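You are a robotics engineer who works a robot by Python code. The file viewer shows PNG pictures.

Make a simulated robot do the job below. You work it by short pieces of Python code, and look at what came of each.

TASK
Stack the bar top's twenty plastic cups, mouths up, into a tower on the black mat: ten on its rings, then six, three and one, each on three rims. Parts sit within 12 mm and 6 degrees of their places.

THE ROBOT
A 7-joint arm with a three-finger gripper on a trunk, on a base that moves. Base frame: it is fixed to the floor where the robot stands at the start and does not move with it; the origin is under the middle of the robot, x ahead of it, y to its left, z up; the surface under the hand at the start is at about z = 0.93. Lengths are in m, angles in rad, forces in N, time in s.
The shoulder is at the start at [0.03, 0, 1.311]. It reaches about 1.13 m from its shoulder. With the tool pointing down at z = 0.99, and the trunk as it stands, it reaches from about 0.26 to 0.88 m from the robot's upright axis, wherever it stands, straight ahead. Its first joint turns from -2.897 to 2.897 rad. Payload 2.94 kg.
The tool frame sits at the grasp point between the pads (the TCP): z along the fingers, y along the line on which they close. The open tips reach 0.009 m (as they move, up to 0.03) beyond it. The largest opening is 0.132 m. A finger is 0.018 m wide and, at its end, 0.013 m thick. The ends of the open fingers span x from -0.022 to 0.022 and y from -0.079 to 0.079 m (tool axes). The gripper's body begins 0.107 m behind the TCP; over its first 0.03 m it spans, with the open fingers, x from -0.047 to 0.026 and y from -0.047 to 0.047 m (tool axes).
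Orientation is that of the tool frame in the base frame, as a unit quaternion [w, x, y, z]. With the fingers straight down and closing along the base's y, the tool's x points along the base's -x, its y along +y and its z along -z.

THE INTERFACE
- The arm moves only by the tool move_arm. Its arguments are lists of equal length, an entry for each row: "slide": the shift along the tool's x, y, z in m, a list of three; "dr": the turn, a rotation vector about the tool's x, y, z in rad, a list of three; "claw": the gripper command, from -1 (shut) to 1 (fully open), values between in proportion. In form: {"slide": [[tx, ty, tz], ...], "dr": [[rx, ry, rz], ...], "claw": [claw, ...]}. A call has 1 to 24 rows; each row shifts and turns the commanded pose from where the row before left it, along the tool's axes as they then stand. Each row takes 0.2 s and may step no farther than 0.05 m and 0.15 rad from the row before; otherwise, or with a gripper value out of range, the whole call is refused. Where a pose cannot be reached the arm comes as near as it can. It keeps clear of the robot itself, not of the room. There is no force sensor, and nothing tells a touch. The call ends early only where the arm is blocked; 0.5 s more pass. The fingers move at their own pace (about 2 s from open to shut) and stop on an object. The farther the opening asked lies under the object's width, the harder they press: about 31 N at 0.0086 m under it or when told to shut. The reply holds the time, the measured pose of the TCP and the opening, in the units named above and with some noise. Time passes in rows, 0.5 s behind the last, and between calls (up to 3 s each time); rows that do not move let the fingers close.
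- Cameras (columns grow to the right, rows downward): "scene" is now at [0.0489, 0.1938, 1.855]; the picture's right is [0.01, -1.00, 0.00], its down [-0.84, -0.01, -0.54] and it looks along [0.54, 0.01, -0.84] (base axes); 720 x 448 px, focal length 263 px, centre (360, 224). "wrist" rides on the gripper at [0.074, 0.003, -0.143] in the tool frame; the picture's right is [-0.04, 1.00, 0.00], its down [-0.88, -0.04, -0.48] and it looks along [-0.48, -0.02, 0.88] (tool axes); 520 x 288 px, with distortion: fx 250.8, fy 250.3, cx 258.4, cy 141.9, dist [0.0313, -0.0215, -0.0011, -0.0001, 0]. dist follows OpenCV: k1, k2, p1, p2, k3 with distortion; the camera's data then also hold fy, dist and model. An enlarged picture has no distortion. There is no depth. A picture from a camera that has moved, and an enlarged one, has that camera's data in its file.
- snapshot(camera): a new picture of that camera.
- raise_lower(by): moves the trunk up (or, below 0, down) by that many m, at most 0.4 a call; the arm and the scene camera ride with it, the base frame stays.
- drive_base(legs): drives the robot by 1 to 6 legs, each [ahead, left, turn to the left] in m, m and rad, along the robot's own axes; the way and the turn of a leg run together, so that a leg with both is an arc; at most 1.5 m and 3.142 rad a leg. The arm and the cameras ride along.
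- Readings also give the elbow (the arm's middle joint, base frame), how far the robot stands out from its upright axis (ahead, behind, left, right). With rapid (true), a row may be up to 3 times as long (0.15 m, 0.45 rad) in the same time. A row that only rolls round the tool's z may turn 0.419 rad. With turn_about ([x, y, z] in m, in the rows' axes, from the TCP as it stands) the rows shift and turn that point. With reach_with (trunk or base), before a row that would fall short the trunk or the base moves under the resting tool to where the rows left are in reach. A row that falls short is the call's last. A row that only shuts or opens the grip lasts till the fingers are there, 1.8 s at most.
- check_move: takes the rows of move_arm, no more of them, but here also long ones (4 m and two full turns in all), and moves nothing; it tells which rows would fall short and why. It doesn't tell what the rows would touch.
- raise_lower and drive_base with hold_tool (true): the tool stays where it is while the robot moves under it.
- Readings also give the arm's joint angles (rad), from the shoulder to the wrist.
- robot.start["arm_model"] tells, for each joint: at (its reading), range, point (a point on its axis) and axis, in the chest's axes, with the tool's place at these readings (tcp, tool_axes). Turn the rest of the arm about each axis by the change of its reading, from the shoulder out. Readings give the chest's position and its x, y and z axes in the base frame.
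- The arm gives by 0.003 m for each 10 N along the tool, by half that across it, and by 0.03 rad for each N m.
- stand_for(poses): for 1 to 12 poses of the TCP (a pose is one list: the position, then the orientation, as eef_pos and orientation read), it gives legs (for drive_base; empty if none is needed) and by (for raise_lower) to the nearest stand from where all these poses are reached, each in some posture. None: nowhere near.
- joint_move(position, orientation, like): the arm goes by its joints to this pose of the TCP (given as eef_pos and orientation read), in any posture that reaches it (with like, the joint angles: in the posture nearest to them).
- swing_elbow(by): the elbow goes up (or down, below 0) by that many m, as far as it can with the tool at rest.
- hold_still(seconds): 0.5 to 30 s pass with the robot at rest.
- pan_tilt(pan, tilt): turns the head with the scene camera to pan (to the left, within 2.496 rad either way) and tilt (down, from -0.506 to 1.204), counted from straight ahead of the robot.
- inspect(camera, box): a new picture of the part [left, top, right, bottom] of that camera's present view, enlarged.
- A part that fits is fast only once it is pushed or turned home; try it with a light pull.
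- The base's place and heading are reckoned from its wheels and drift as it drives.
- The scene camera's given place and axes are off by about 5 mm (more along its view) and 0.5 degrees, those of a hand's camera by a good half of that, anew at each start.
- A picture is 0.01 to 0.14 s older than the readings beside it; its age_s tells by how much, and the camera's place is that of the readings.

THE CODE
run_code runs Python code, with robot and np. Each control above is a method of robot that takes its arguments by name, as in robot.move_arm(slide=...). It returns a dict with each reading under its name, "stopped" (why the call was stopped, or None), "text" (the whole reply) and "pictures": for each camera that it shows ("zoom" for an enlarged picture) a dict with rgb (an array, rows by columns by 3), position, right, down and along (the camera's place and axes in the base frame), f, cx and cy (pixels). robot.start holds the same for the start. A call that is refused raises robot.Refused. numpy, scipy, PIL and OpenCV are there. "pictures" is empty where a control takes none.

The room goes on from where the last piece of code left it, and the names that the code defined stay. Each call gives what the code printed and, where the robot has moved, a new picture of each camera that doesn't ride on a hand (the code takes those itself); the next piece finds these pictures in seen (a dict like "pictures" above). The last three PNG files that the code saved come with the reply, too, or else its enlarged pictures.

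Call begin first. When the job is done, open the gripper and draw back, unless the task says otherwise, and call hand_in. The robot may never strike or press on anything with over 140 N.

Request:
begin()

```text
The code runs in /workdir/runs/start0.
t: 0.0
eef_pos: [0.5239, 0.0789, 1.2517]
orientation: [0.0, -0.001, 1.0, 0.0]
grip_width: 0.132
joint angles: [-0.155, 0.056, 0.323, 1.805, 0.0, 0.955, 0.155]
elbow: [0.162, 0.0213, 1.7253]
trunk travel left (down, up): [-0.375, 0.165]
robot x, y, heading: [0.0019, 0.0025, -0.001]
stands out: [0.581, 0.27, 0.274, 0.27]
chest position: [0.0056, 0.0023, 1.3107]
chest axes: [[1.0, 0.0, -0.0038], [0.0, 1.0, -0.0015], [0.0038, 0.0015, 1.0]]
head pan, tilt: [0.014, 0.995]
at 0 s; pictures: scene
```

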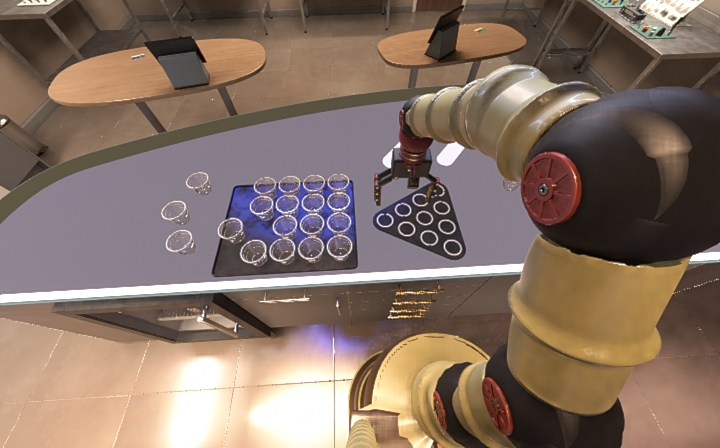

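```python
import json
print({k:v for k,v in robot.start.items() if k not in('pictures',)})
from PIL import Image
def save(p,name):
    Image.fromarray(np.asarray(p['rgb']).astype(np.uint8)).save(name)
r=robot.inspect(camera='scene',box=[150,150,380,295]); save(r['pictures']['zoom'],'a.png'); print({k:v for k,v in r['pictures']['zoom'].items() if k!='rgb'}, r['pictures']['zoom']['rgb'].shape)
r=robot.inspect(camera='scene',box=[350,140,550,265]); save(r['pictures']['zoom'],'b.png')
r=robot.snapshot(camera='wrist'); save(r['pictures']['wrist'],'c.png'); print({k:v for k,v in r['pictures']['wrist'].items() if k!='rgb'})
```

```text
{'stopped': None, 'text': 't: 0.0\neef_pos: [0.5239, 0.0789, 1.2517]\norientation: [0.0, -0.001, 1.0, 0.0]\ngrip_width: 0.132\njoint angles: [-0.155, 0.056, 0.323, 1.805, 0.0, 0.955, 0.155]\nelbow: [0.162, 0.0213, 1.7253]\ntrunk travel left (down, up): [-0.375, 0.165]\nrobot x, y, heading: [0.0019, 0.0025, -0.001]\nstands out: [0.581, 0.27, 0.274, 0.27]\nchest position: [0.0056, 0.0023, 1.3107]\nchest axes: [[1.0, 0.0, -0.0038], [0.0, 1.0, -0.0015], [0.0038, 0.0015, 1.0]]\nhead pan, tilt: [0.014, 0.995]', 't': 0.0, 'eef_pos': [0.5239, 0.0789, 1.2517], 'orientation': [0.0, -0.001, 1.0, 0.0], 'grip_width': 0.132, 'joint angles': [-0.155, 0.056, 0.323, 1.805, 0.0, 0.955, 0.155], 'elbow': [0.162, 0.0213, 1.7253], 'trunk travel left (down, up)': [-0.375, 0.165], 'robot x, y, heading': [0.0019, 0.0025, -0.001], 'stands out': [0.581, 0.27, 0.274, 0.27], 'chest position': [0.0056, 0.0023, 1.3107], 'chest axes': [[1.0, 0.0, -0.0038], [0.0, 1.0, -0.0015], [0.0038, 0.0015, 1.0]], 'head pan, tilt': [0.014, 0.995], 'arm_model': {'at': [-0.15551, 0.05585, 0.32358, 1.8045, 0.0, 0.95504, 0.15568], 'range': [[-2.86234, 2.86234], [-1.46608, 2.05949], [-0.45379, 1.65806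], [0.03491, 2.56563], [-2.86234, 2.86234], [-2.00713, 2.00713], [-3.00197, 3.00197]], 'point': [[0.0257, -0.0017, -0.1768], [0.025, -0.0019, 0.0012], [0.0365, -0.0003, 0.2245], [0.1557, 0.0182, 0.4173], [0.2863, 0.0387, 0.3758], [0.5137, 0.0745, 0.2152], [0.5141, 0.0746, 0.1452]], 'axis': [[0.0038, 0.0015, -1.0], [-0.1549, 0.9879, 0.0009], [-0.1549, 0.9879, 0.0009], [-0.1549, 0.9879, 0.0009], [0.8102, 0.1276, -0.5721], [-0.1549, 0.9879, 0.0009], [0.0065, 0.0019, -1.0]], 'slides': [False, False, False, False, False, False, False], 'tcp': [0.5154, 0.075, -0.0528], 'tool_axes': [[-1.0, 0.0, -0.0065], [0.0, 1.0, 0.0019], [0.0065, 0.0019, -1.0]]}}
{'position': array([0.0489, 0.1938, 1.855 ]), 'right': array([ 0.0147, -0.9999,  0.0014]), 'down': array([-0.841 , -0.0132, -0.5409]), 'along': array([ 0.5408,  0.0068, -0.8411]), 'f': 814.0, 'cx': 653.5, 'cy': 228.6, 'age_s': 0.04} (448, 720, 3)
{'position': array([0.4518, 0.0822, 1.3962]), 'right': array([ 0.0435,  0.9991, -0.001 ]), 'down': array([ 0.879 , -0.0378,  0.4753]), 'along': array([ 0.4748, -0.0215, -0.8798]), 'f': 250.8, 'cx': 258.4, 'cy': 141.9, 'fy': 250.3, 'dist': array([ 0.0313, -0.0215, -0.0011, -0.0001,  0.    ]), 'model': 'radial', 'age_s': 0.027}
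at 0 s; pictures: a.png, b.png, c.png
```

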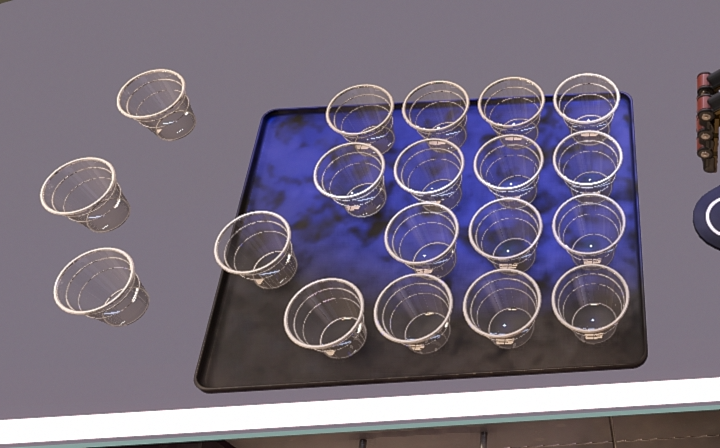

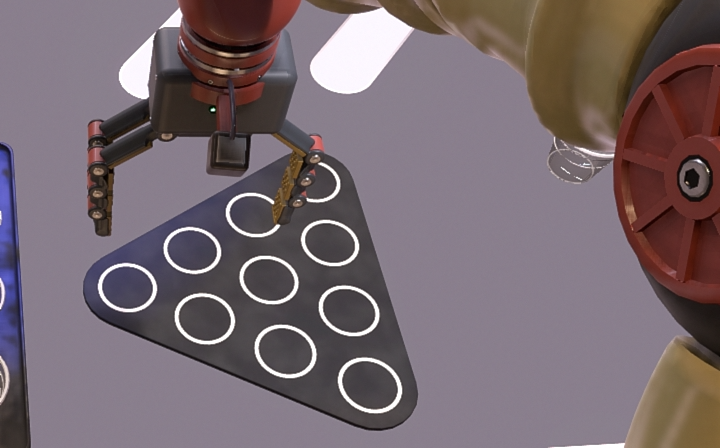

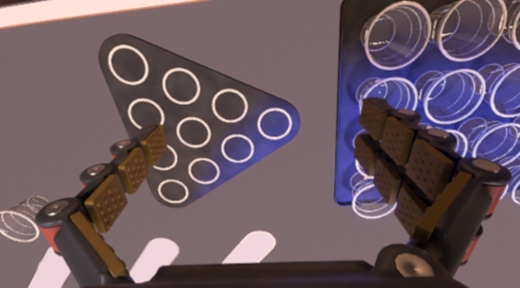

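```python
import cv2
from scipy.spatial.transform import Rotation as Rot
def q2R(q): return Rot.from_quat([q[1],q[2],q[3],q[0]]).as_matrix()
def R2q(R):
    q=Rot.from_matrix(R).as_quat(); return [q[3],q[0],q[1],q[2]]
def camR(p):
    R=np.array([p['right'],p['down'],p['along']],float)
    U,S,Vt=np.linalg.svd(R); return U@Vt
def proj(p,X):
    X=np.atleast_2d(np.asarray(X,float)); c=(X-np.asarray(p['position']))@camR(p).T
    x=c[:,0]/c[:,2]; y=c[:,1]/c[:,2]
    if p.get('dist') is not None:
        k1,k2,p1,p2,k3=p['dist']; r2=x*x+y*y; k=1+k1*r2+k2*r2**2+k3*r2**3
        x,y=x*k+2*p1*x*y+p2*(r2+2*x*x), y*k+p1*(r2+2*y*y)+2*p2*x*y
    return np.stack([p['f']*x+p['cx'],p.get('fy',p['f'])*y+p['cy']],1)
def ray(p,uv):
    uv=np.atleast_2d(np.asarray(uv,float))
    K=np.array([[p['f'],0,p['cx']],[0,p.get('fy',p['f']),p['cy']],[0,0,1]])
    d=np.asarray(p['dist'],float) if p.get('dist') is not None else np.zeros(5)
    n=cv2.undistortPoints(uv.reshape(-1,1,2),K,d).reshape(-1,2)
    v=np.c_[n,np.ones(len(n))]@camR(p); return v/np.linalg.norm(v,axis=1,keepdims=True)
def onz(p,uv,z):
    v=ray(p,uv); o=np.asarray(p['position']); return o+v*((z-o[2])/v[:,2])[:,None]
def zoom(cam,box,name=None):
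    p=robot.inspect(camera=cam,box=[int(b) for b in box])['pictures']['zoom']
    if name: save(p,name)
    return p
def snap(cam,name=None):
    p=robot.snapshot(camera=cam)['pictures'][cam]
    if name: save(p,name)
    return p
pa=zoom('scene',[150,150,380,295]); pb=zoom('scene',[350,140,550,265])
print(onz(pb,[[127,287],[192,249],[253,215],[313,181],[205,318],[269,279],[330,242],[285,351],[349,310],[370,385]],0.932).round(4))
print(onz(pb,[[98,287],[156,287]],0.932))
for z in (1.0,1.02,1.04): print(z,onz(pa,[[590,297],[502,303],[413,308],[588,225],[551,297],[629,297]],z).round(4))
print(onz(pa,[[592,325],[510,330]],0.935))
zoom('scene',[300,215,380,265],'a.png'); zoom('scene',[155,190,255,255],'b.png'); zoom('scene',[360,140,460,210],'c.png')
```

```text
[[ 0.6637  0.0964  0.932 ]
 [ 0.72    0.016   0.932 ]
 [ 0.773  -0.0631  0.932 ]
 [ 0.8287 -0.1451  0.932 ]
 [ 0.6223  0.0083  0.932 ]
 [ 0.6777 -0.0717  0.932 ]
 [ 0.7331 -0.152   0.932 ]
 [ 0.58   -0.0781  0.932 ]
 [ 0.6358 -0.1591  0.932 ]
 [ 0.5384 -0.1662  0.932 ]]
[[0.66317566 0.13042522 0.932     ]
 [0.66424301 0.06234929 0.932     ]]
1.0 [[0.5012 0.2745 1.    ]
 [0.4916 0.3778 1.    ]
 [0.4834 0.4815 1.    ]
 [0.6027 0.2828 1.    ]
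 [0.5004 0.3207 1.    ]
 [0.5019 0.2283 1.    ]]
1.02 [[0.4906 0.2726 1.02  ]
 [0.4812 0.3735 1.02  ]
 [0.4732 0.4748 1.02  ]
 [0.5898 0.2807 1.02  ]
 [0.4899 0.3177 1.02  ]
 [0.4913 0.2275 1.02  ]]
1.04 [[0.48   0.2707 1.04  ]
 [0.4709 0.3692 1.04  ]
 [0.4631 0.468  1.04  ]
 [0.5768 0.2786 1.04  ]
 [0.4793 0.3147 1.04  ]
 [0.4807 0.2267 1.04  ]]
[[0.49618408 0.27588767 0.935     ]
 [0.48774566 0.37746829 0.935     ]]
at 0 s; pictures: a.png, b.png, c.png
```

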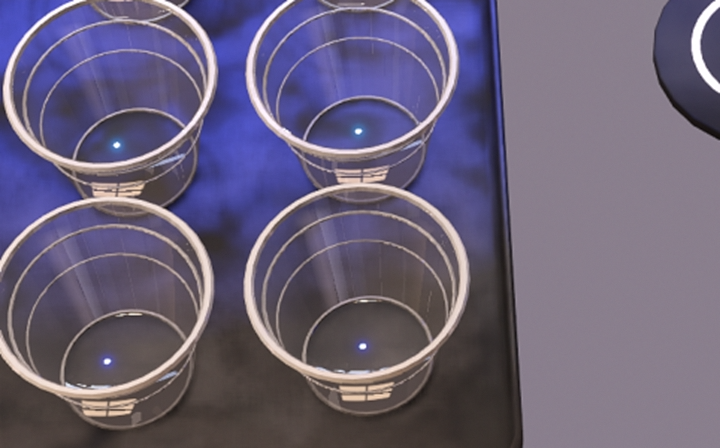

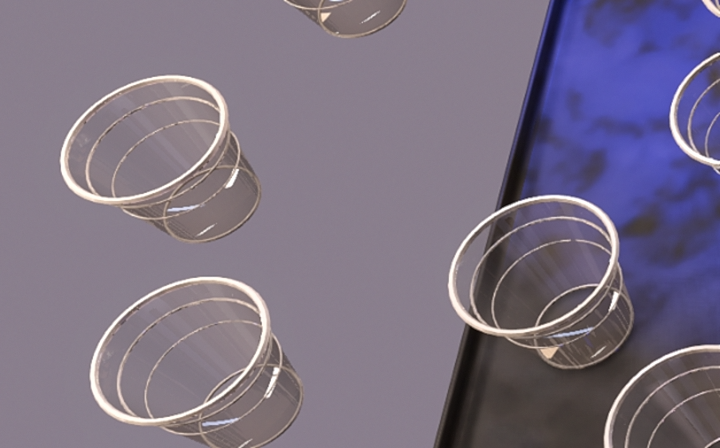

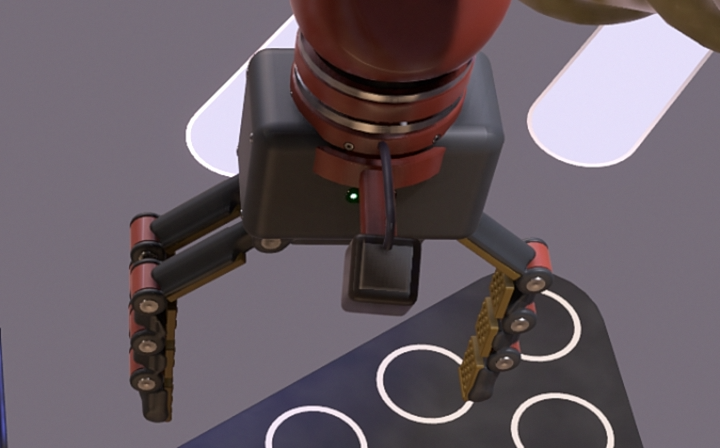

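```python
S={'claw':1.0}
def upd(r):
    S['r']=r; S['p']=np.array(r['eef_pos']); S['R']=q2R(r['orientation']); return r
def Rdown(yaw=0.0,tilt=0.0):
    # yaw 0: tool y along base +y, tool x along base -x ; tilt about tool y
    return Rot.from_euler('z',yaw).as_matrix()@np.diag([-1.,1,-1])@Rot.from_euler('y',tilt).as_matrix()
def w2c(w): return float(np.clip(2*w/0.132-1,-1,1))
for i in range(5):
    r=robot.hold_still(seconds=0.5); print(r['eef_pos'],r['orientation'],r['grip_width'])
upd(r); print(r.keys())
def rows_to(p0,R0,p1,R1,step=0.04,rstep=0.12,nmin=1):
    rv=Rot.from_matrix(R0.T@R1).as_rotvec(); d=np.linalg.norm(p1-p0); a=np.linalg.norm(rv)
    n=max(nmin,int(np.ceil(d/step)),int(np.ceil(a/rstep)))
    sl=[];dr=[];R=R0.copy()
    for i in range(n):
        sl.append((R.T@(p1-p0)/n).tolist()); dr.append((rv/n).tolist()); R=R@Rot.from_rotvec(rv/n).as_matrix()
    return sl,dr
sl,dr=rows_to(S['p'],S['R'],np.array([0.55,0.0,1.25]),Rdown(0))
r=robot.move_arm(slide=sl,dr=dr,claw=[1]*len(sl)); print(r['text']); print(r['pictures'].keys()); upd(r)
for i in range(3):
    r=robot.move_arm(slide=[[0,0,0]],dr=[[0,0,0]],claw=[1]); print(r['eef_pos'],r['orientation'],r['grip_width'])
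```

```text
[0.5244, 0.0792, 1.2521] [0.0, -0.001, 1.0, 0.0] 0.132
[0.5243, 0.0792, 1.2521] [0.0, -0.001, 1.0, 0.0] 0.132
[0.5243, 0.0792, 1.2521] [0.0, -0.001, 1.0, 0.0] 0.132
[0.5243, 0.0792, 1.2521] [0.0, -0.001, 1.0, 0.0] 0.132
[0.5243, 0.0792, 1.2521] [0.0, -0.001, 1.0, 0.0] 0.132
dict_keys(['stopped', 'text', 't', 'eef_pos', 'orientation', 'grip_width', 'joint angles', 'elbow', 'trunk travel left (down, up)', 'robot x, y, heading', 'stands out', 'chest position', 'chest axes', 'head pan, tilt', 'pictures'])
t: 4.3
eef_pos: [0.5495, 0.0003, 1.2508]
orientation: [0.0, -0.001, 1.0, 0.0]
grip_width: 0.132
joint angles: [0.002, 0.098, 0.319, 1.756, -0.002, 0.967, -0.002]
elbow: [0.1782, 0.0011, 1.7241]
joints allow a turn about the tool's z of: [2.967, -2.967]
trunk travel left (down, up): [-0.375, 0.165]
robot x, y, heading: [0.0019, 0.0025, -0.001]
stands out: [0.6, 0.27, 0.273, 0.27]
chest position: [0.0046, 0.0019, 1.3095]
chest axes: [[1.0, -0.0001, -0.004], [0.0, 1.0, -0.0009], [0.004, 0.0009, 1.0]]
head pan, tilt: [0.014, 0.995]
dict_keys([])
[0.5496, 0.0004, 1.2507] [0.0, -0.001, 1.0, 0.0] 0.132
[0.5496, 0.0004, 1.2507] [0.0, -0.001, 1.0, 0.0] 0.132
[0.5495, 0.0004, 1.2508] [0.0, -0.001, 1.0, 0.0] 0.132
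at 5 s; pictures: scene
```

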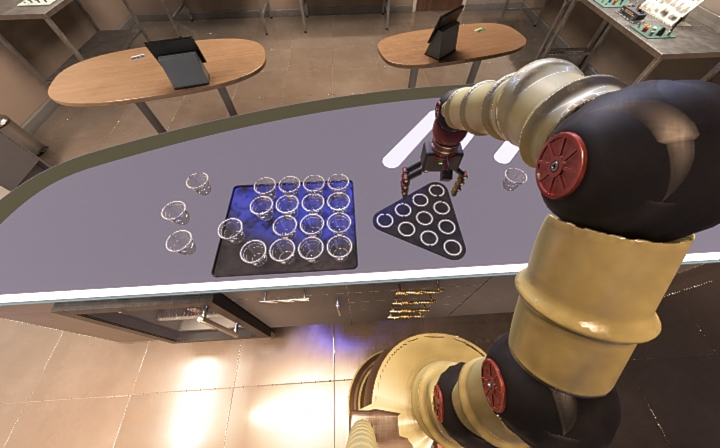

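```python
def mv(sl,dr,claw):
    r=None
    for i in range(0,len(sl),24):
        r=robot.move_arm(slide=sl[i:i+24],dr=dr[i:i+24],claw=claw[i:i+24]); upd(r)
        if r['stopped']: print('STOPPED',r['stopped']); raise RuntimeError(r['text'])
    return r
def go(p,R=None,claw=None,step=0.04,rstep=0.12,nmin=1,tol=0.004):
    p=np.array(p,float); R=S['R'] if R is None else R
    if claw is not None: S['claw']=claw
    sl,dr=rows_to(S['p'],S['R'],p,R,step,rstep,nmin)
    r=mv(sl,dr,[S['claw']]*len(sl))
    e=np.linalg.norm(S['p']-p); ea=np.linalg.norm(Rot.from_matrix(S['R'].T@R).as_rotvec())
    if e>tol or ea>0.03: print('off by',round(e,4),round(ea,3),r['text'])
    return r
def wsnap(name=None):
    r=robot.snapshot(camera='wrist'); p=r['pictures']['wrist']
    if 'eef_pos' in r: upd(r)
    p['tp']=S['p'].copy(); p['tR']=S['R'].copy()
    if name: save(p,name)
    return p
cal=[]
for pos,yaw,tilt in [([0.60,-0.07,1.18],0,0),([0.66,-0.07,1.12],0,0),([0.66,-0.14,1.15],0.8,0),([0.68,-0.16,1.15],1.57,0),([0.66,0.0,1.15],-0.8,0),([0.68,0.03,1.15],-1.57,0),([0.66,-0.07,1.22],0,0)]:
    go(pos,Rdown(yaw,tilt)); robot.hold_still(seconds=0.5); cal.append(wsnap())
def sheet(ps,name,cols=2):
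    ims=[np.asarray(p['rgb'] if isinstance(p,dict) else p).astype(np.uint8) for p in ps]
    h=max(i.shape[0] for i in ims); w=max(i.shape[1] for i in ims); rows=(len(ims)+cols-1)//cols
    out=np.zeros((rows*h,cols*w,3),np.uint8)
    for k,i in enumerate(ims): out[k//cols*h:k//cols*h+i.shape[0],k%cols*w:k%cols*w+i.shape[1]]=i
    Image.fromarray(out).save(name)
sheet(cal,'a.png')
print(robot.snapshot(camera='wrist').keys())
```

```text
dict_keys(['stopped', 'text', 'taken', 'pictures'])
at 26 s; pictures: scene, a.png
```

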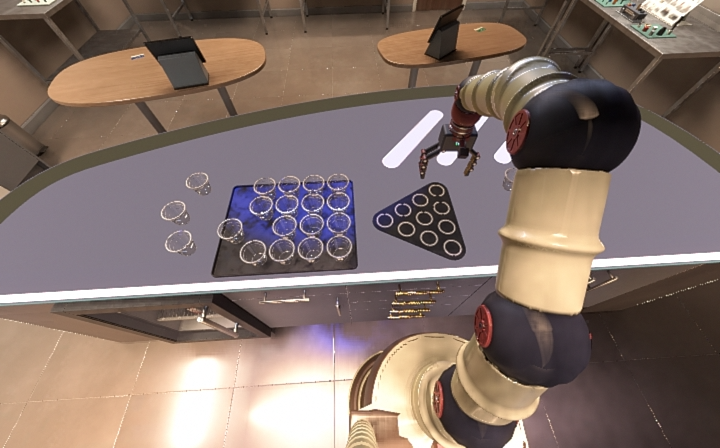

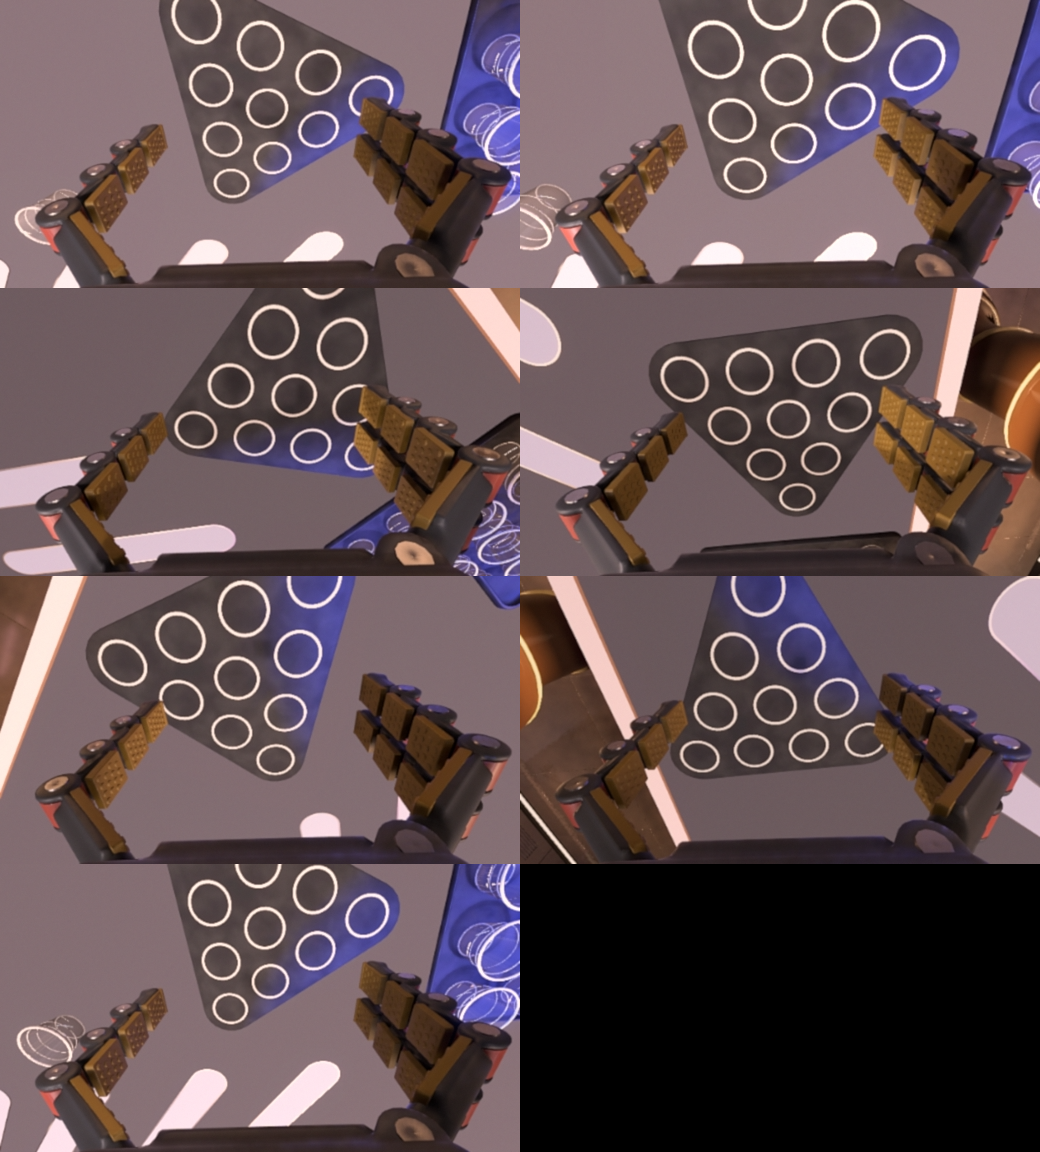

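```python
from scipy.ndimage import map_coordinates, gaussian_filter
from scipy.optimize import least_squares
def Rtool(yaw,ty=0,tx=0): return Rdown(yaw)@Rot.from_euler('yx',[ty,tx]).as_matrix()
for pos,yaw,ty,tx in [([0.72,-0.07,1.15],0,0.45,0),([0.68,-0.16,1.15],0,0.2,-0.45),([0.68,0.02,1.15],0,0.2,0.45),([0.58,-0.07,1.12],0,-0.25,0),([0.66,-0.07,1.07],0,0,0)]:
    go(pos,Rtool(yaw,ty,tx)); upd(robot.hold_still(seconds=0.5)); cal.append(wsnap())
go([0.62,-0.05,1.2],Rdown(0))
sheet(cal[7:],'a.png')
def gray(p):
    if 'g' not in p: p['g']=np.asarray(p['rgb']).astype(float).min(2)*0.5+np.asarray(p['rgb']).astype(float).mean(2)*0.5
    return p['g']
def ridge(p,c,rad,win=0.006,n=72,thr=30,ns=25,U=np.array([1.,0,0]),V=np.array([0,1.,0])):
    g=gray(p); H,W=g.shape; out=[]; ds=np.linspace(-win,win,ns)
    for a in np.linspace(0,2*np.pi,n,endpoint=False):
        d=np.cos(a)*U+np.sin(a)*V; uv=proj(p,np.array(c)+np.outer(rad+ds,d))
        if uv.min()<1 or uv[:,0].max()>W-2 or uv[:,1].max()>H-2: continue
        v=map_coordinates(g,[uv[:,1],uv[:,0]],order=1); k=v.argmax()
        if k<2 or k>ns-3: continue
        base=max(v[:k].min(),v[k:].min())
        if v[k]-base<thr: continue
        h=base+0.5*(v[k]-base); a0=k;a1=k
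        while a0>0 and v[a0-1]>h: a0-=1
        while a1<ns-1 and v[a1+1]>h: a1+=1
        w=v[a0:a1+1]-h; out.append((uv[a0:a1+1]*w[:,None]).sum(0)/w.sum())
    return np.array(out).reshape(-1,2)
def fitcirc(P,rad=None,c0=None,sc=0.0007):
    c0=P[:,:2].mean(0) if c0 is None else np.array(c0[:2])
    if rad is None:
        s=least_squares(lambda x:np.linalg.norm(P[:,:2]-x[:2],axis=1)-x[2],[*c0,0.04],loss='cauchy',f_scale=sc); return s.x,np.median(np.abs(s.fun))
    s=least_squares(lambda x:np.linalg.norm(P[:,:2]-x[:2],axis=1)-rad,c0,loss='cauchy',f_scale=sc); return np.r_[s.x,rad],np.median(np.abs(s.fun))
rings0=onz(pb,[[127,287],[192,249],[253,215],[313,181],[205,318],[269,279],[330,242],[285,351],[349,310],[370,385]],0.932)
obs=[]
for i,p in enumerate(cal):
    line=[]
    for j,c in enumerate(rings0):
        c=c.copy(); ok=True
        for win in (0.016,0.008):
            uv=ridge(p,c,0.032,win=win,thr=60,ns=41)
            if len(uv)<45: ok=False;break
            x,e=fitcirc(onz(p,uv,0.932)); c[:2]=x[:2]
        if ok: obs.append((i,j,uv)); line.append((j,*((c-rings0[j])[:2]*1000).round(1).tolist(),round(x[2]*1000,1)))
    print(i,line[:5])
```

```text
off by 0.0048 0.004 t: 28.1
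eef_pos: [0.7234, -0.0705, 1.1467]
orientation: [-0.224, 0.0, 0.975, -0.002]
grip_width: 0.132
joint angles: [0.087, 0.974, 0.119, 0.845, -0.042, 1.646, -0.084]
elbow: [0.4297, -0.0358, 1.5039]
joints allow a turn about the tool's z of: [2.967, -2.793]
trunk travel left (down, up): [-0.375, 0.165]
robot x, y, heading: [0.0019, 0.0025, -0.001]
stands out: [0.895, 0.27, 0.272, 0.27]
chest position: [0.0107, 0.0001, 1.3107]
chest axes: [[1.0, 0.0, -0.0075], [0.0, 1.0, -0.0003], [0.0075, 0.0003, 1.0]]
head pan, tilt: [0.014, 0.995]
0 [(0, -1.4, 9.5, np.float64(32.1)), (1, -3.3, 10.0, np.float64(32.1)), (2, -2.0, 9.2, np.float64(32.1)), (3, -3.3, 11.1, np.float64(32.1)), (4, -2.1, 10.7, np.float64(32.1))]
1 [(0, -4.0, 9.5, np.float64(32.0)), (1, -5.9, 10.3, np.float64(32.0)), (2, -4.6, 9.8, np.float64(32.1)), (3, -5.7, 11.9, np.float64(32.1)), (4, -4.4, 10.8, np.float64(32.0))]
2 [(1, -6.1, 13.2, np.float64(32.1)), (2, -4.9, 12.5, np.float64(32.1)), (3, -6.3, 14.6, np.float64(32.1)), (5, -5.9, 13.9, np.float64(32.1)), (6, -6.9, 14.5, np.float64(32.1))]
3 [(0, -4.9, 12.3, np.float64(32.0)), (1, -7.1, 12.9, np.float64(32.0)), (2, -6.1, 12.4, np.float64(32.0)), (4, -5.5, 13.5, np.float64(32.0)), (5, -6.8, 13.9, np.float64(32.0))]
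4 [(1, -5.3, 7.1, np.float64(32.1)), (2, -4.2, 6.4, np.float64(32.1)), (3, -5.7, 8.3, np.float64(32.1)), (4, -3.8, 7.9, np.float64(32.1)), (5, -5.1, 8.0, np.float64(32.1))]
5 [(1, -7.3, 4.3, np.float64(32.0)), (2, -6.1, 3.5, np.float64(32.1)), (3, -7.5, 5.5, np.float64(32.2)), (4, -5.8, 5.0, np.float64(32.1)), (5, -7.1, 5.0, np.float64(32.1))]
6 [(0, -1.0, 8.9, np.float64(32.0)), (1, -3.1, 9.6, np.float64(32.1)), (2, -1.9, 9.0, np.float64(32.1)), (3, -3.3, 11.0, np.float64(32.1)), (4, -1.6, 10.3, np.float64(32.1))]
7 [(0, -4.9, 7.7, np.float64(31.8)), (1, -7.1, 9.0, np.float64(31.9)), (2, -6.0, 9.0, np.float64(31.9)), (3, -7.5, 11.5, np.float64(31.9)), (4, -5.0, 9.4, np.float64(31.8))]
8 [(0, -3.7, 13.1, np.float64(32.0)), (1, -5.6, 14.0, np.float64(32.0)), (2, -4.2, 13.5, np.float64(32.1)), (4, -4.1, 14.5, np.float64(32.0)), (5, -5.2, 14.8, np.float64(32.0))]
9 [(0, -4.6, 6.8, np.float64(31.9)), (1, -6.5, 7.8, np.float64(31.9)), (2, -5.2, 7.5, np.float64(32.0)), (3, -6.5, 9.8, np.float64(32.0)), (4, -4.6, 8.3, np.float64(31.9))]
10 [(0, 0.1, 11.1, np.float64(32.3)), (1, -1.4, 11.2, np.float64(32.3)), (2, 0.1, 10.1, np.float64(32.3)), (3, -0.9, 11.6, np.float64(32.3)), (4, -0.7, 11.8, np.float64(32.2))]
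11 [(0, -2.4, 9.8, np.float64(32.0)), (1, -4.5, 10.4, np.float64(31.9)), (2, -3.4, 10.0, np.float64(32.0)), (3, -4.8, 12.3, np.float64(32.0)), (4, -2.9, 11.2, np.float64(32.0))]
at 40 s; pictures: scene, a.png
```

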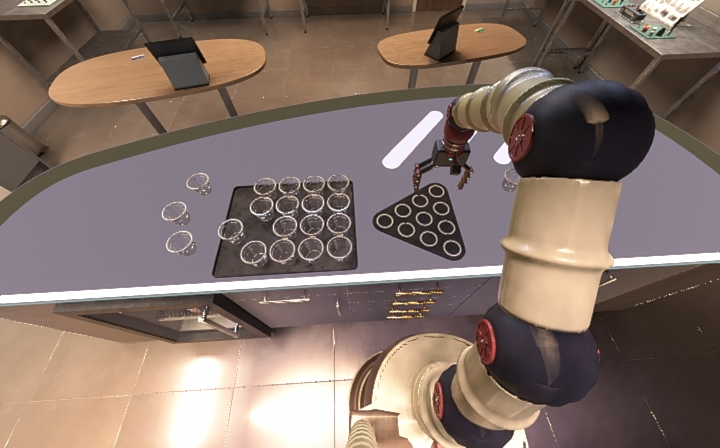

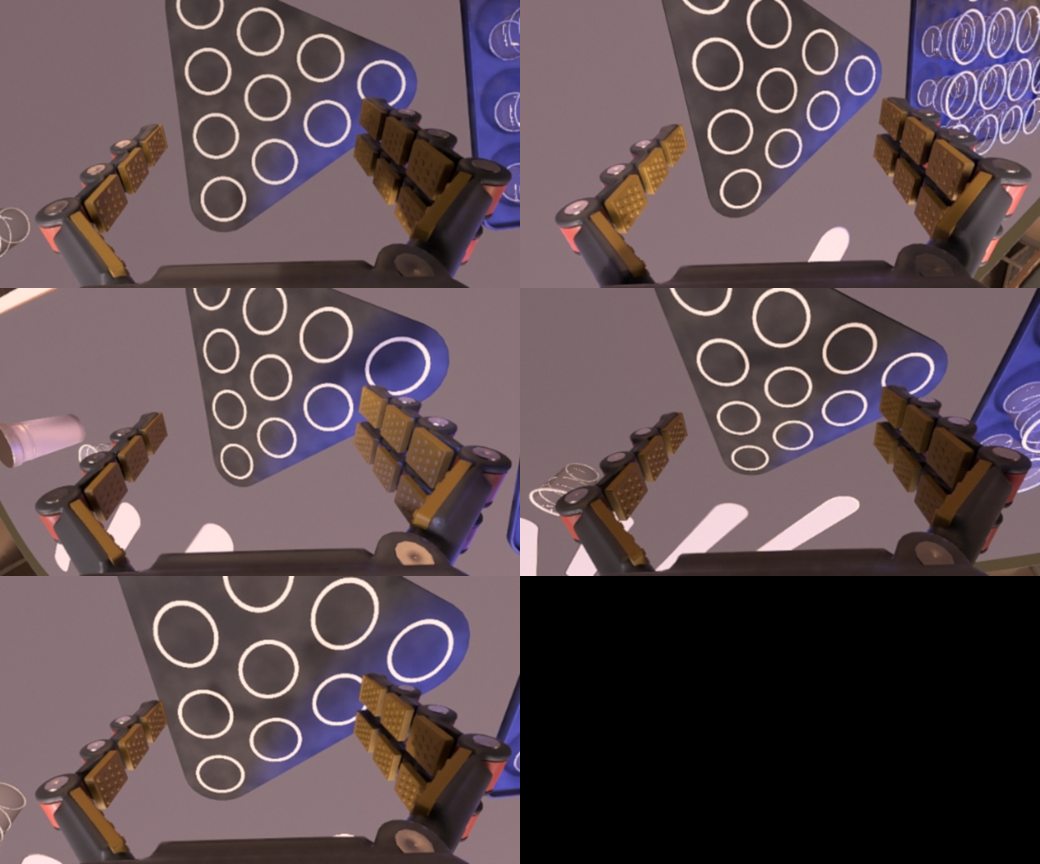

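```python
IJ=[(0,0),(1,0),(2,0),(3,0),(0,1),(1,1),(2,1),(0,2),(1,2),(0,3)]
def lattice(x0,y0,ang,pitch):
    a=np.array([np.cos(ang),np.sin(ang)]); b=np.array([np.cos(ang-np.pi/3),np.sin(ang-np.pi/3)])
    return np.array([[x0,y0]+pitch*((i-1)*a+(j-1)*b) for i,j in IJ])
def corr(p,e):
    q=dict(p); R=camR(p); q['position']=np.asarray(p['position'])+R.T@e[:3]
    R2=Rot.from_rotvec(e[3:6]).as_matrix()@R; q['right'],q['down'],q['along']=R2; return q
def res(x):
    L=lattice(*x[6:10]); qs=[corr(p,x[:6]) for p in cal]
    return np.concatenate([np.linalg.norm(onz(qs[i],uv,x[10])[:,:2]-L[j],axis=1)-x[11] for i,j,uv in obs])
s=least_squares(res,[0,0,0,0,0,0,0.673,-0.061,-0.96,0.098,0.932,0.032],loss='soft_l1',f_scale=0.0005,x_scale=0.001)
print(s.x.round(5),np.std(s.fun),np.median(np.abs(s.fun)))
EW=s.x[:6].copy(); RINGS=lattice(*s.x[6:10]); ZM=s.x[10]; LAT=s.x[6:10].copy(); print(RINGS.round(4))
for i,p in enumerate(cal):
    q=corr(p,EW); d=[fitcirc(onz(q,uv,ZM))[0][:2]-RINGS[j] for ii,j,uv in obs if ii==i]
    print(i,(np.mean(d,0)*1000).round(2),(np.std(d,0)*1000).round(2))
```

```text
[-3.5200e-03  2.0700e-03 -6.7000e-04 -7.6600e-03 -8.4700e-03  1.5760e-02
  6.7043e-01 -6.2210e-02 -9.5663e-01  9.4790e-02  9.3824e-01  3.1500e-02] 0.0006499671991105691 0.00040499883106095286
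[[ 0.6556  0.1013]
 [ 0.7102  0.0238]
 [ 0.7648 -0.0536]
 [ 0.8195 -0.1311]
 [ 0.6158  0.0153]
 [ 0.6704 -0.0622]
 [ 0.7251 -0.1397]
 [ 0.576  -0.0708]
 [ 0.6307 -0.1483]
 [ 0.5362 -0.1568]]
0 [0.07 0.34] [0.11 0.31]
1 [-1.06 -0.26] [0.2  0.12]
2 [-0.37 -0.03] [0.13 0.07]
3 [ 0.96 -0.33] [0.11 0.47]
4 [-0.41  0.05] [0.17 0.16]
5 [-0.07 -0.44] [0.13 0.05]
6 [ 1.33 -0.95] [0.14 0.41]
7 [ 0.31 -0.56] [0.18 0.15]
8 [-0.03  1.02] [0.21 0.2 ]
9 [-0.77  0.72] [0.39 0.27]
10 [0.16 0.45] [0.18 0.25]
11 [ 0.21 -0.02] [0.52 0.38]
at 40 s; pictures: none, as the robot has not moved
```

```python
def W(name=None):
    upd(robot.hold_still(seconds=0.5)); p=corr(wsnap(name),EW); return p
tv=[]
for pos,yaw,ty,tx in [([0.52,0.30,1.18],0,0.1,0),([0.62,0.30,1.15],0,0.1,0),([0.60,0.45,1.18],0,0.1,0),([0.52,0.55,1.20],0.3,0,0),([0.55,0.25,1.12],1.2,0,0),([0.55,0.30,1.10],0,0,0)]:
    go(pos,Rtool(yaw,ty,tx)); tv.append(W())
sheet(tv,'a.png')
zoom('wrist',[130,0,390,144],'b.png')
```

```text
at 55 s; pictures: scene, a.png, b.png
```

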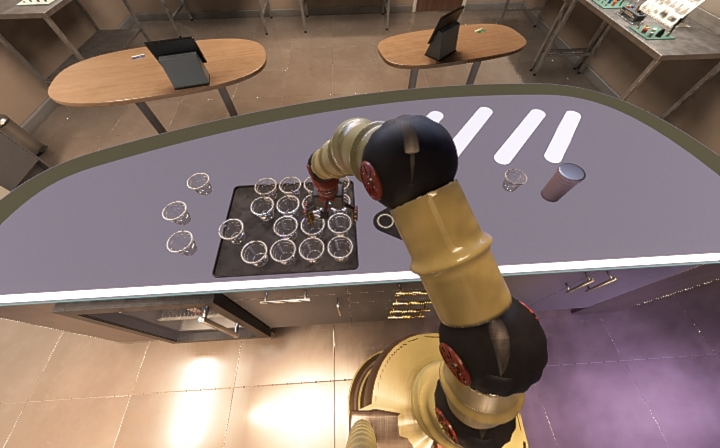

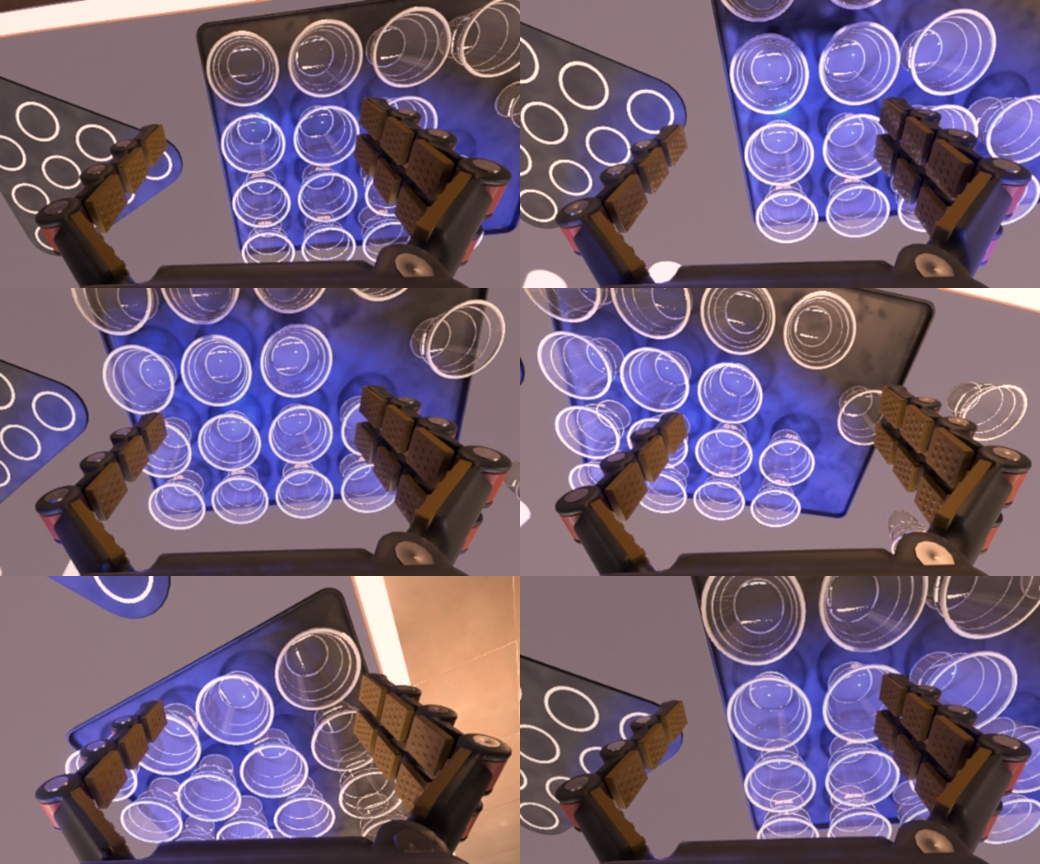

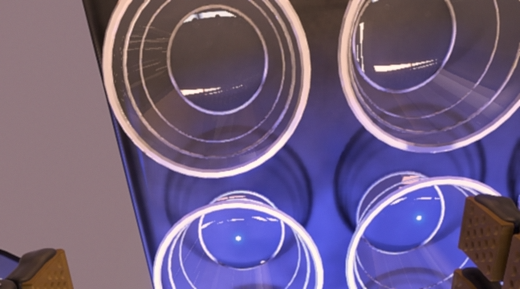

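```python
def tophat(p,k=None):
    if 'th' not in p:
        g=gray(p).astype(np.float32); k=k or 11
        p['th']=cv2.GaussianBlur(cv2.morphologyEx(g,cv2.MORPH_TOPHAT,cv2.getStructuringElement(cv2.MORPH_ELLIPSE,(k,k))),(0,0),0.7)
    return p['th']
def ortho(p,c,z,half,res=0.0005,img=None):
    n=int(round(half/res)); d=np.arange(-n,n+1)*res; X,Y=np.meshgrid(c[0]+d,c[1]+d,indexing='ij')
    uv=proj(p,np.c_[X.ravel(),Y.ravel(),np.full(X.size,z)]).astype(np.float32)
    img=tophat(p) if img is None else img
    return cv2.remap(img,uv[:,0].reshape(X.shape),uv[:,1].reshape(X.shape),cv2.INTER_LINEAR,borderValue=0)
def coarse(p,c,z,rad,search=0.02,res=0.001):
    o=np.minimum(ortho(p,c,z,rad+search+0.004,res),70); n=int(round((rad+0.004)/res)); d=np.arange(-n,n+1)*res
    rr=np.hypot(*np.meshgrid(d,d)); T=np.exp(-0.5*((rr-rad)/0.001)**2).astype(np.float32); T/=T.sum()
    m=cv2.matchTemplate(o.astype(np.float32),T,cv2.TM_CCORR); i,j=np.unravel_index(m.argmax(),m.shape); h=(m.shape[0]-1)/2
    return np.array([c[0]+(i-h)*res,c[1]+(j-h)*res,z]),m.max()
def rim(p,c,z,rad,search=0.015,fix=True):
    c,sc=coarse(p,c,z,rad,search)
    uv=ridge(p,c,rad,win=0.0045,thr=25,n=90)
    if len(uv)<20: return None
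    P=onz(p,uv,z); x,e=fitcirc(P,rad if fix else None,c)
    inl=np.abs(np.linalg.norm(P[:,:2]-x[:2],axis=1)-x[2])<0.0012
    return dict(c=np.array([x[0],x[1],z]),rad=x[2],e=e,n=int(inl.sum()),uv=uv[inl],sc=sc)
pix=[[590,297],[502,303],[413,308],[324,314],[588,225],[504,230],[420,234],[253,243],[587,160],[508,165],[428,169],[349,173],[586,99],[511,103],[435,107],[360,111],[152,95],[78,187],[94,280]]
C0=onz(pa,pix,1.01)+[-0.004,0.01,0]
for k in [0,1,2,4,5,6,8,9,10,12,13]:
    ob=[]
    for p in tv:
        f=rim(p,C0[k],1.012,0.043,0.02,fix=False)
        if f and f['n']>55: ob.append((p,f))
    if len(ob)<2: print(k,'few');continue
    s=least_squares(lambda x:np.concatenate([np.linalg.norm(onz(p,f['uv'],x[2])[:,:2]-x[:2],axis=1)-x[3] for p,f in ob]),[*ob[0][1]['c'],0.043],loss='soft_l1',f_scale=0.0005)
    print(k,len(ob),s.x.round(4),np.std(s.fun).round(5),((s.x[:2]-C0[k][:2])*1000).round(1))
```

```text
0 3 [0.4998 0.28   1.007  0.0431] 0.00103 [ 7.9 -3.5]
1 2 [0.4888 0.3815 1.0063 0.0434] 0.00079 [ 6.4 -4.1]
2 3 [0.4804 0.4851 1.0043 0.0439] 0.00227 [ 6.1 -3. ]
4 6 [0.6028 0.2893 1.0045 0.0432] 0.00207 [10.6 -2.4]
5 6 [0.5935 0.3917 1.004  0.0434] 0.0021 [10.2 -3.1]
6 4 [0.5854 0.4945 1.0041 0.0435] 0.00204 [ 9.6 -2.8]
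8 4 [0.7055 0.2979 1.0029 0.0435] 0.00252 [12.2 -1. ]
9 5 [0.6948 0.4006 1.0045 0.0432] 0.0013 [11.3 -0.5]
10 2 [0.6875 0.5041 1.0077 0.0428] 0.00125 [12.1  0.3]
12 3 [0.8119 0.3063 0.9977 0.0442] 0.00107 [13.3 -0.2]
13 5 [0.7985 0.4102 1.0033 0.0436] 0.00227 [8.8 1.4]
at 55 s; pictures: none, as the robot has not moved
```

```python
F={}
for i,p in enumerate(tv):
    for k in range(19):
        f=rim(p,C0[k]+[0.008,-0.002,0],1.005,0.0433,0.015,fix=False)
        if f and f['n']>55: F[i,k]=f
for k in range(19):
    l=[(i,F[i,k]) for i in range(len(tv)) if (i,k) in F]
    if l:
        m=np.mean([f['c'] for i,f in l],0); print(k,m.round(4),[(i,*((f['c']-m)[:2]*1000).round(1).tolist(),float(round(f['rad']*1000,1))) for i,f in l])
for p in tv+[corr(c,EW) for c in cal]:
    print((p['tR'].T@(p['position']-p['tp'])).round(4),(p['tR'].T@p['along']).round(4),(p['tR'].T@p['right']).round(4),p['age_s'])
```

```text
0 [0.4995 0.2801 1.005 ] [(0, -1.6, -0.9, 43.4), (4, 0.6, 1.1, 43.1), (5, 1.0, -0.2, 43.3)]
1 [0.4896 0.3823 1.005 ] [(0, -1.1, -0.7, 43.4), (4, 1.1, 0.7, 43.2)]
2 [0.4824 0.4852 1.005 ] [(0, -3.4, -1.1, 43.4), (3, 4.3, 1.6, 43.4), (4, -0.9, -0.5, 43.1)]
3 [0.4773 0.5892 1.005 ] [(3, 0.0, 0.0, 43.5)]
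4 [0.6032 0.2894 1.005 ] [(0, -3.2, -0.8, 43.1), (1, -0.9, -2.2, 43.1), (2, 1.3, 0.6, 43.2), (3, 4.9, 1.8, 43.4), (4, -1.4, 0.8, 42.9), (5, -0.8, -0.2, 43.1)]
5 [0.5937 0.3915 1.005 ] [(0, -3.3, -0.7, 43.2), (1, -0.9, -1.9, 43.2), (2, 1.5, 0.6, 43.2), (3, 4.8, 2.2, 43.3), (4, -1.3, 0.2, 42.9), (5, -0.7, -0.3, 43.2)]
6 [0.585  0.4938 1.005 ] [(1, -1.6, -1.9, 43.3), (2, 0.9, 0.6, 43.2), (3, 4.1, 2.3, 43.2), (4, -2.0, -0.6, 42.9), (5, -1.5, -0.5, 43.0)]
7 [0.5672 0.7    1.005 ] [(2, 0.0, 0.0, 43.6)]
8 [0.7048 0.2984 1.005 ] [(0, -3.5, -0.4, 43.1), (1, -0.8, -1.8, 43.1), (3, 5.4, 2.3, 43.3), (5, -1.1, 0.0, 43.0)]
9 [0.6945 0.4003 1.005 ] [(0, -2.4, -0.3, 43.2), (1, 0.3, -1.6, 43.1), (2, 2.7, 1.3, 43.1), (4, -0.6, 0.6, 42.8), (5, 0.1, -0.0, 43.0)]
10 [0.6895 0.5046 1.005 ] [(2, -1.6, -0.9, 43.1), (3, 1.6, 0.9, 43.2)]
11 [0.6815 0.6076 1.005 ] [(3, 0.0, 0.0, 43.2)]
12 [0.8054 0.3074 1.005 ] [(0, -2.5, -0.0, 43.2), (1, 0.0, -1.5, 43.1), (2, 2.4, 1.6, 43.0)]
13 [0.7975 0.4101 1.005 ] [(0, -3.7, -0.8, 43.1), (1, -1.0, -2.2, 43.1), (2, 1.4, 0.8, 43.0), (3, 5.6, 2.4, 43.2), (4, -2.3, -0.2, 42.8)]
14 [0.7915 0.5139 1.005 ] [(2, -1.9, -1.0, 43.1), (3, 1.9, 1.0, 43.2)]
15 [0.7821 0.6159 1.005 ] [(2, -1.6, -1.1, 43.0), (3, 1.6, 1.1, 43.2)]
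18 [0.5135 0.8737 1.005 ] [(3, 0.0, 0.0, 42.8)]
[ 0.0723  0.0005 -0.1464] [-0.4674 -0.0147  0.8839] [-0.0238  0.9997  0.004 ] 0.048
[ 0.0723 -0.0004 -0.1449] [-0.4685 -0.0108  0.8834] [-0.0256  0.9997 -0.0013] 0.031
[ 0.0711  0.0004 -0.1455] [-0.4683 -0.012   0.8835] [-2.510e-02  9.997e-01  3.000e-04] 0.048
[ 0.0713 -0.002  -0.1433] [-0.4705 -0.011   0.8823] [-2.490e-02  9.997e-01 -8.000e-04] 0.031
[ 0.0714 -0.0014 -0.1431] [-0.4709 -0.0111  0.8821] [-2.370e-02  9.997e-01 -1.000e-04] 0.031
[ 0.0716  0.0013 -0.1452] [-0.4691 -0.015   0.883 ] [-0.0247  0.9997  0.0038] 0.041
[ 0.0715 -0.     -0.1456] [-0.4666 -0.0138  0.8844] [-2.830e-02  9.996e-01  6.000e-04] 0.03
[ 0.0715  0.001  -0.1438] [-0.4685 -0.0128  0.8834] [-0.0235  0.9997  0.002 ] 0.047
[ 0.0721 -0.002  -0.1443] [-0.4675 -0.0128  0.8839] [-2.700e-02  9.996e-01  1.000e-04] 0.047
[ 0.0712 -0.0013 -0.1447] [-0.4672 -0.0145  0.884 ] [-0.0279  0.9996  0.0017] 0.047
[ 0.0729  0.0003 -0.1452] [-0.4685 -0.0111  0.8834] [-0.0259  0.9997 -0.0012] 0.031
[ 0.0713  0.0011 -0.1447] [-0.4694 -0.011   0.8829] [-2.360e-02  9.997e-01 -1.000e-04] 0.047
[ 0.0693 -0.0005 -0.1449] [-0.4675 -0.0133  0.8839] [-2.890e-02  9.996e-01 -2.000e-04] 0.031
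[ 0.0706 -0.0014 -0.144 ] [-0.4677 -0.0116  0.8838] [-2.370e-02  9.997e-01  6.000e-04] 0.024
[ 0.0714 -0.     -0.1441] [-0.4694 -0.0093  0.8829] [-0.0245  0.9997 -0.0025] 0.021
[ 0.0728  0.0004 -0.1445] [-0.4686 -0.0107  0.8833] [-0.0247  0.9997 -0.001 ] 0.048
[ 7.240e-02 -1.000e-04 -1.463e-01] [-0.4689 -0.0103  0.8832] [-0.0248  0.9997 -0.0015] 0.031
[ 0.0712 -0.0014 -0.1444] [-0.4691 -0.0117  0.883 ] [-0.0269  0.9996 -0.001 ] 0.048
at 55 s; pictures: none, as the robot has not moved
```

```python
CK={k:np.mean([f['c'] for (i,kk),f in F.items() if kk==k],0) for k in range(19) if any(kk==k for i,kk in F)}
def off(p,ks=(4,5,6,9,13)):
    d=[]
    for k in ks:
        f=rim(p,CK[k],1.005,0.0432,0.015,fix=False)
        if f and f['n']>55: d.append(np.r_[(f['c']-CK[k])[:2],f['rad']])
    return (np.mean(d,0)*1000).round(2)
def rep(tag,n=1):
    for i in range(n):
        p=W(); print(tag,off(p),p['tp'],(p['tR'].T@(p['position']-p['tp'])).round(4),S['r']['joint angles'],S['r']['chest position'],S['r']['chest axes'][2],S['r']['robot x, y, heading'])
go([0.52,0.30,1.18],Rtool(0,0.1)); rep('A',4)
go([0.52,0.55,1.20],Rtool(0.3,0)); rep('B',4)
go([0.52,0.30,1.18],Rtool(0,0.1)); rep('A',2)
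go([0.45,0.30,1.18],Rtool(0,-0.1));go([0.52,0.30,1.18],Rtool(0,0.1)); rep('A from near',1)
go([0.60,0.30,1.18],Rtool(0,0.3));go([0.52,0.30,1.18],Rtool(0,0.1)); rep('A from far',1)
```

```text
A [-0.43 -0.15 43.19] [0.5195 0.3007 1.1788] [ 0.0713 -0.0003 -0.145 ] [-0.525, 0.288, 0.417, 1.534, 0.059, 0.986, 0.489] [0.0058, 0.0044, 1.3148] [0.0042, 0.0031, 1.0] [0.0019, 0.0025, -0.001]
A [-0.46 -0.14 43.19] [0.5197 0.3008 1.1787] [ 0.0714 -0.0003 -0.145 ] [-0.525, 0.288, 0.417, 1.534, 0.059, 0.986, 0.49] [0.0059, 0.0045, 1.3148] [0.0043, 0.0032, 1.0] [0.0019, 0.0025, -0.001]
A [-0.45 -0.2  43.18] [0.5197 0.3008 1.1786] [ 0.0713 -0.0003 -0.145 ] [-0.525, 0.288, 0.417, 1.534, 0.059, 0.986, 0.49] [0.0059, 0.0045, 1.3148] [0.0043, 0.0032, 1.0] [0.0019, 0.0025, -0.001]
A [-0.37 -0.17 43.19] [0.5197 0.3008 1.1787] [ 0.0713 -0.0003 -0.145 ] [-0.525, 0.288, 0.417, 1.534, 0.059, 0.986, 0.49] [0.0059, 0.0045, 1.3148] [0.0043, 0.0032, 1.0] [0.0019, 0.0025, -0.001]
B [ 3.77  3.01 43.19] [0.5231 0.5506 1.2011] [ 7.000e-02  1.000e-04 -1.447e-01] [-0.841, 0.644, 0.257, 1.079, -0.003, 1.161, 0.548] [0.0054, 0.0069, 1.3141] [0.0045, 0.0054, 1.0] [0.0019, 0.0025, -0.001]
B [ 3.74  3.01 43.2 ] [0.5231 0.5504 1.2012] [ 7.010e-02  1.000e-04 -1.447e-01] [-0.841, 0.644, 0.257, 1.079, -0.003, 1.161, 0.548] [0.0053, 0.0067, 1.3141] [0.0044, 0.0053, 1.0] [0.0019, 0.0025, -0.001]
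B [ 3.71  3.02 43.2 ] [0.5231 0.5504 1.2011] [ 7.010e-02  1.000e-04 -1.447e-01] [-0.841, 0.644, 0.257, 1.079, -0.003, 1.161, 0.548] [0.0053, 0.0068, 1.3141] [0.0044, 0.0053, 1.0] [0.0019, 0.0025, -0.001]
B [ 3.68  3.01 43.2 ] [0.5231 0.5505 1.2012] [ 0.0702 -0.     -0.1446] [-0.841, 0.644, 0.257, 1.079, -0.003, 1.161, 0.548] [0.0053, 0.0068, 1.3141] [0.0044, 0.0053, 1.0] [0.0019, 0.0025, -0.001]
A [-1.27 -0.89 43.28] [0.5211 0.2979 1.1777] [ 0.0711  0.001  -0.1471] [-0.52, 0.284, 0.431, 1.524, 0.066, 0.988, 0.478] [0.0062, 0.0032, 1.315] [0.0044, 0.0031, 1.0] [0.0019, 0.0025, -0.001]
A [-1.27 -0.94 43.28] [0.5211 0.298  1.1777] [ 0.0711  0.0009 -0.1471] [-0.52, 0.284, 0.431, 1.524, 0.066, 0.988, 0.478] [0.0062, 0.0033, 1.315] [0.0044, 0.0032, 1.0] [0.0019, 0.0025, -0.001]
A from near [-2.22 -1.02 43.08] [0.5226 0.3003 1.1807] [ 0.0718  0.0008 -0.1451] [-0.525, 0.283, 0.424, 1.518, 0.054, 0.998, 0.49] [0.0055, 0.0048, 1.311] [0.0042, 0.0032, 1.0] [0.0019, 0.0025, -0.001]
off by 0.0051 0.006 t: 72.6
eef_pos: [0.6029, 0.3011, 1.1759]
orientation: [-0.149, 0.003, 0.989, 0.0]
grip_width: 0.132
joint angles: [-0.431, 0.604, 0.298, 1.176, 0.129, 1.333, 0.387]
elbow: [0.3322, 0.1343, 1.6025]
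joints allow a turn about the tool's z of: [2.618, -3.316]
trunk travel left (down, up): [-0.376, 0.164]
robot x, y, heading: [0.0019, 0.0025, -0.001]
stands out: [0.742, 0.27, 0.389, 0.27]
chest position: [0.0075, 0.005, 1.3116]
chest axes: [[1.0, 0.0, -0.0053], [0.0, 1.0, -0.0032], [0.0053, 0.0032, 1.0]]
head pan, tilt: [0.014, 0.995]
off by 0.0066 0.01 t: 74.7
eef_pos: [0.5161, 0.2985, 1.1851]
orientation: [-0.051, -0.005, 0.999, -0.001]
grip_width: 0.132
joint angles: [-0.525, 0.262, 0.431, 1.532, 0.061, 1.0, 0.482]
elbow: [0.2261, 0.1175, 1.6736]
joints allow a turn about the tool's z of: [2.443, -3.491]
trunk travel left (down, up): [-0.376, 0.164]
robot x, y, heading: [0.0019, 0.0025, -0.001]
stands out: [0.607, 0.27, 0.387, 0.27]
chest position: [0.0043, 0.0047, 1.3103]
chest axes: [[1.0, 0.0, -0.0042], [0.0, 1.0, -0.0032], [0.0042, 0.0032, 1.0]]
head pan, tilt: [0.014, 0.995]
A from far [-0.86  0.67 43.28] [0.5162 0.2983 1.1853] [ 0.0721  0.0005 -0.1448] [-0.525, 0.262, 0.431, 1.532, 0.061, 1.0, 0.482] [0.0045, 0.0046, 1.3103] [0.0043, 0.0031, 1.0] [0.0019, 0.0025, -0.001]
at 75 s; pictures: scene
```

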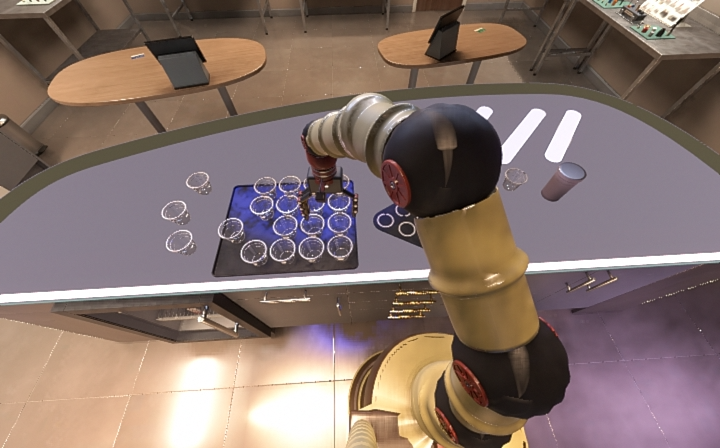

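```python
allp=tv+[corr(c,EW) for c in cal]
THE=np.mean([p['tR'].T@(p['position']-p['tp']) for p in allp],0)
RHE=Rot.from_matrix([p['tR'].T@camR(p).T for p in allp]).mean().as_matrix()  # columns: cam axes in tool
print(THE,RHE)
def toolcam(p):
    q=dict(p); q['position']=THE; q['right'],q['down'],q['along']=RHE.T; return q
go([0.52,0.13,1.2],Rdown(0))
def grip(w,extra=0):
    S['claw']=w2c(w); return mv([[0,0,0]]*(1+extra),[[0,0,0]]*(1+extra),[S['claw']]*(1+extra))
fp=[]
for w in (0.132,0.105,0.088,0.06,0.03,0.0):
    r=grip(w); upd(robot.hold_still(seconds=0.5)); p=wsnap(); p['w']=S['r']['grip_width']; print(w,r['grip_width'],p['w']); 
    im=cv2.resize(np.asarray(p['rgb']).astype(np.uint8)[50:220,110:430],None,fx=2.5,fy=2.5,interpolation=cv2.INTER_CUBIC)
    q=toolcam(p)
    for z in (0,0.01,0.02,0.03):
        for X in ([0.009,-p['w']/2,z],[0.022,p['w']/2,z]):
            u=(proj(q,X)[0]-[110,50]+0.5)*2.5-0.5; cv2.circle(im,(int(round(u[0])),int(round(u[1]))),2,(0,255,0),-1)
    fp.append(im)
    if w in(0.088,0.0): zoom('scene',[340,130,430,200],'b.png' if w else 'c.png')
sheet(fp,'a.png')
```

```text
[ 0.07156492 -0.00031183 -0.14470764] [[-2.54267878e-02 -8.83076168e-01 -4.68540244e-01]
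 [ 9.99676669e-01 -2.23733351e-02 -1.20826495e-02]
 [ 1.87091953e-04 -4.68695973e-01  8.83359525e-01]]
off by 0.0045 0.003 t: 77.3
eef_pos: [0.5178, 0.129, 1.1962]
orientation: [0.0, 0.001, 1.0, 0.001]
grip_width: 0.132
joint angles: [-0.255, 0.044, 0.49, 1.751, 0.003, 0.853, 0.255]
elbow: [0.1825, 0.0427, 1.7055]
joints allow a turn about the tool's z of: [2.618, -3.142]
trunk travel left (down, up): [-0.376, 0.164]
robot x, y, heading: [0.0019, 0.0025, -0.001]
stands out: [0.578, 0.27, 0.275, 0.27]
chest position: [0.006, 0.0027, 1.3108]
chest axes: [[1.0, -0.0001, -0.004], [0.0, 1.0, -0.0018], [0.004, 0.0018, 1.0]]
head pan, tilt: [0.014, 0.995]
0.132 0.132 0.132
0.105 0.1051 0.1051
0.088 0.088 0.088
0.06 0.0601 0.0601
0.03 0.03 0.03
0.0 0.0002 0.0002
at 86 s; pictures: scene, b.png, c.png, a.png
```

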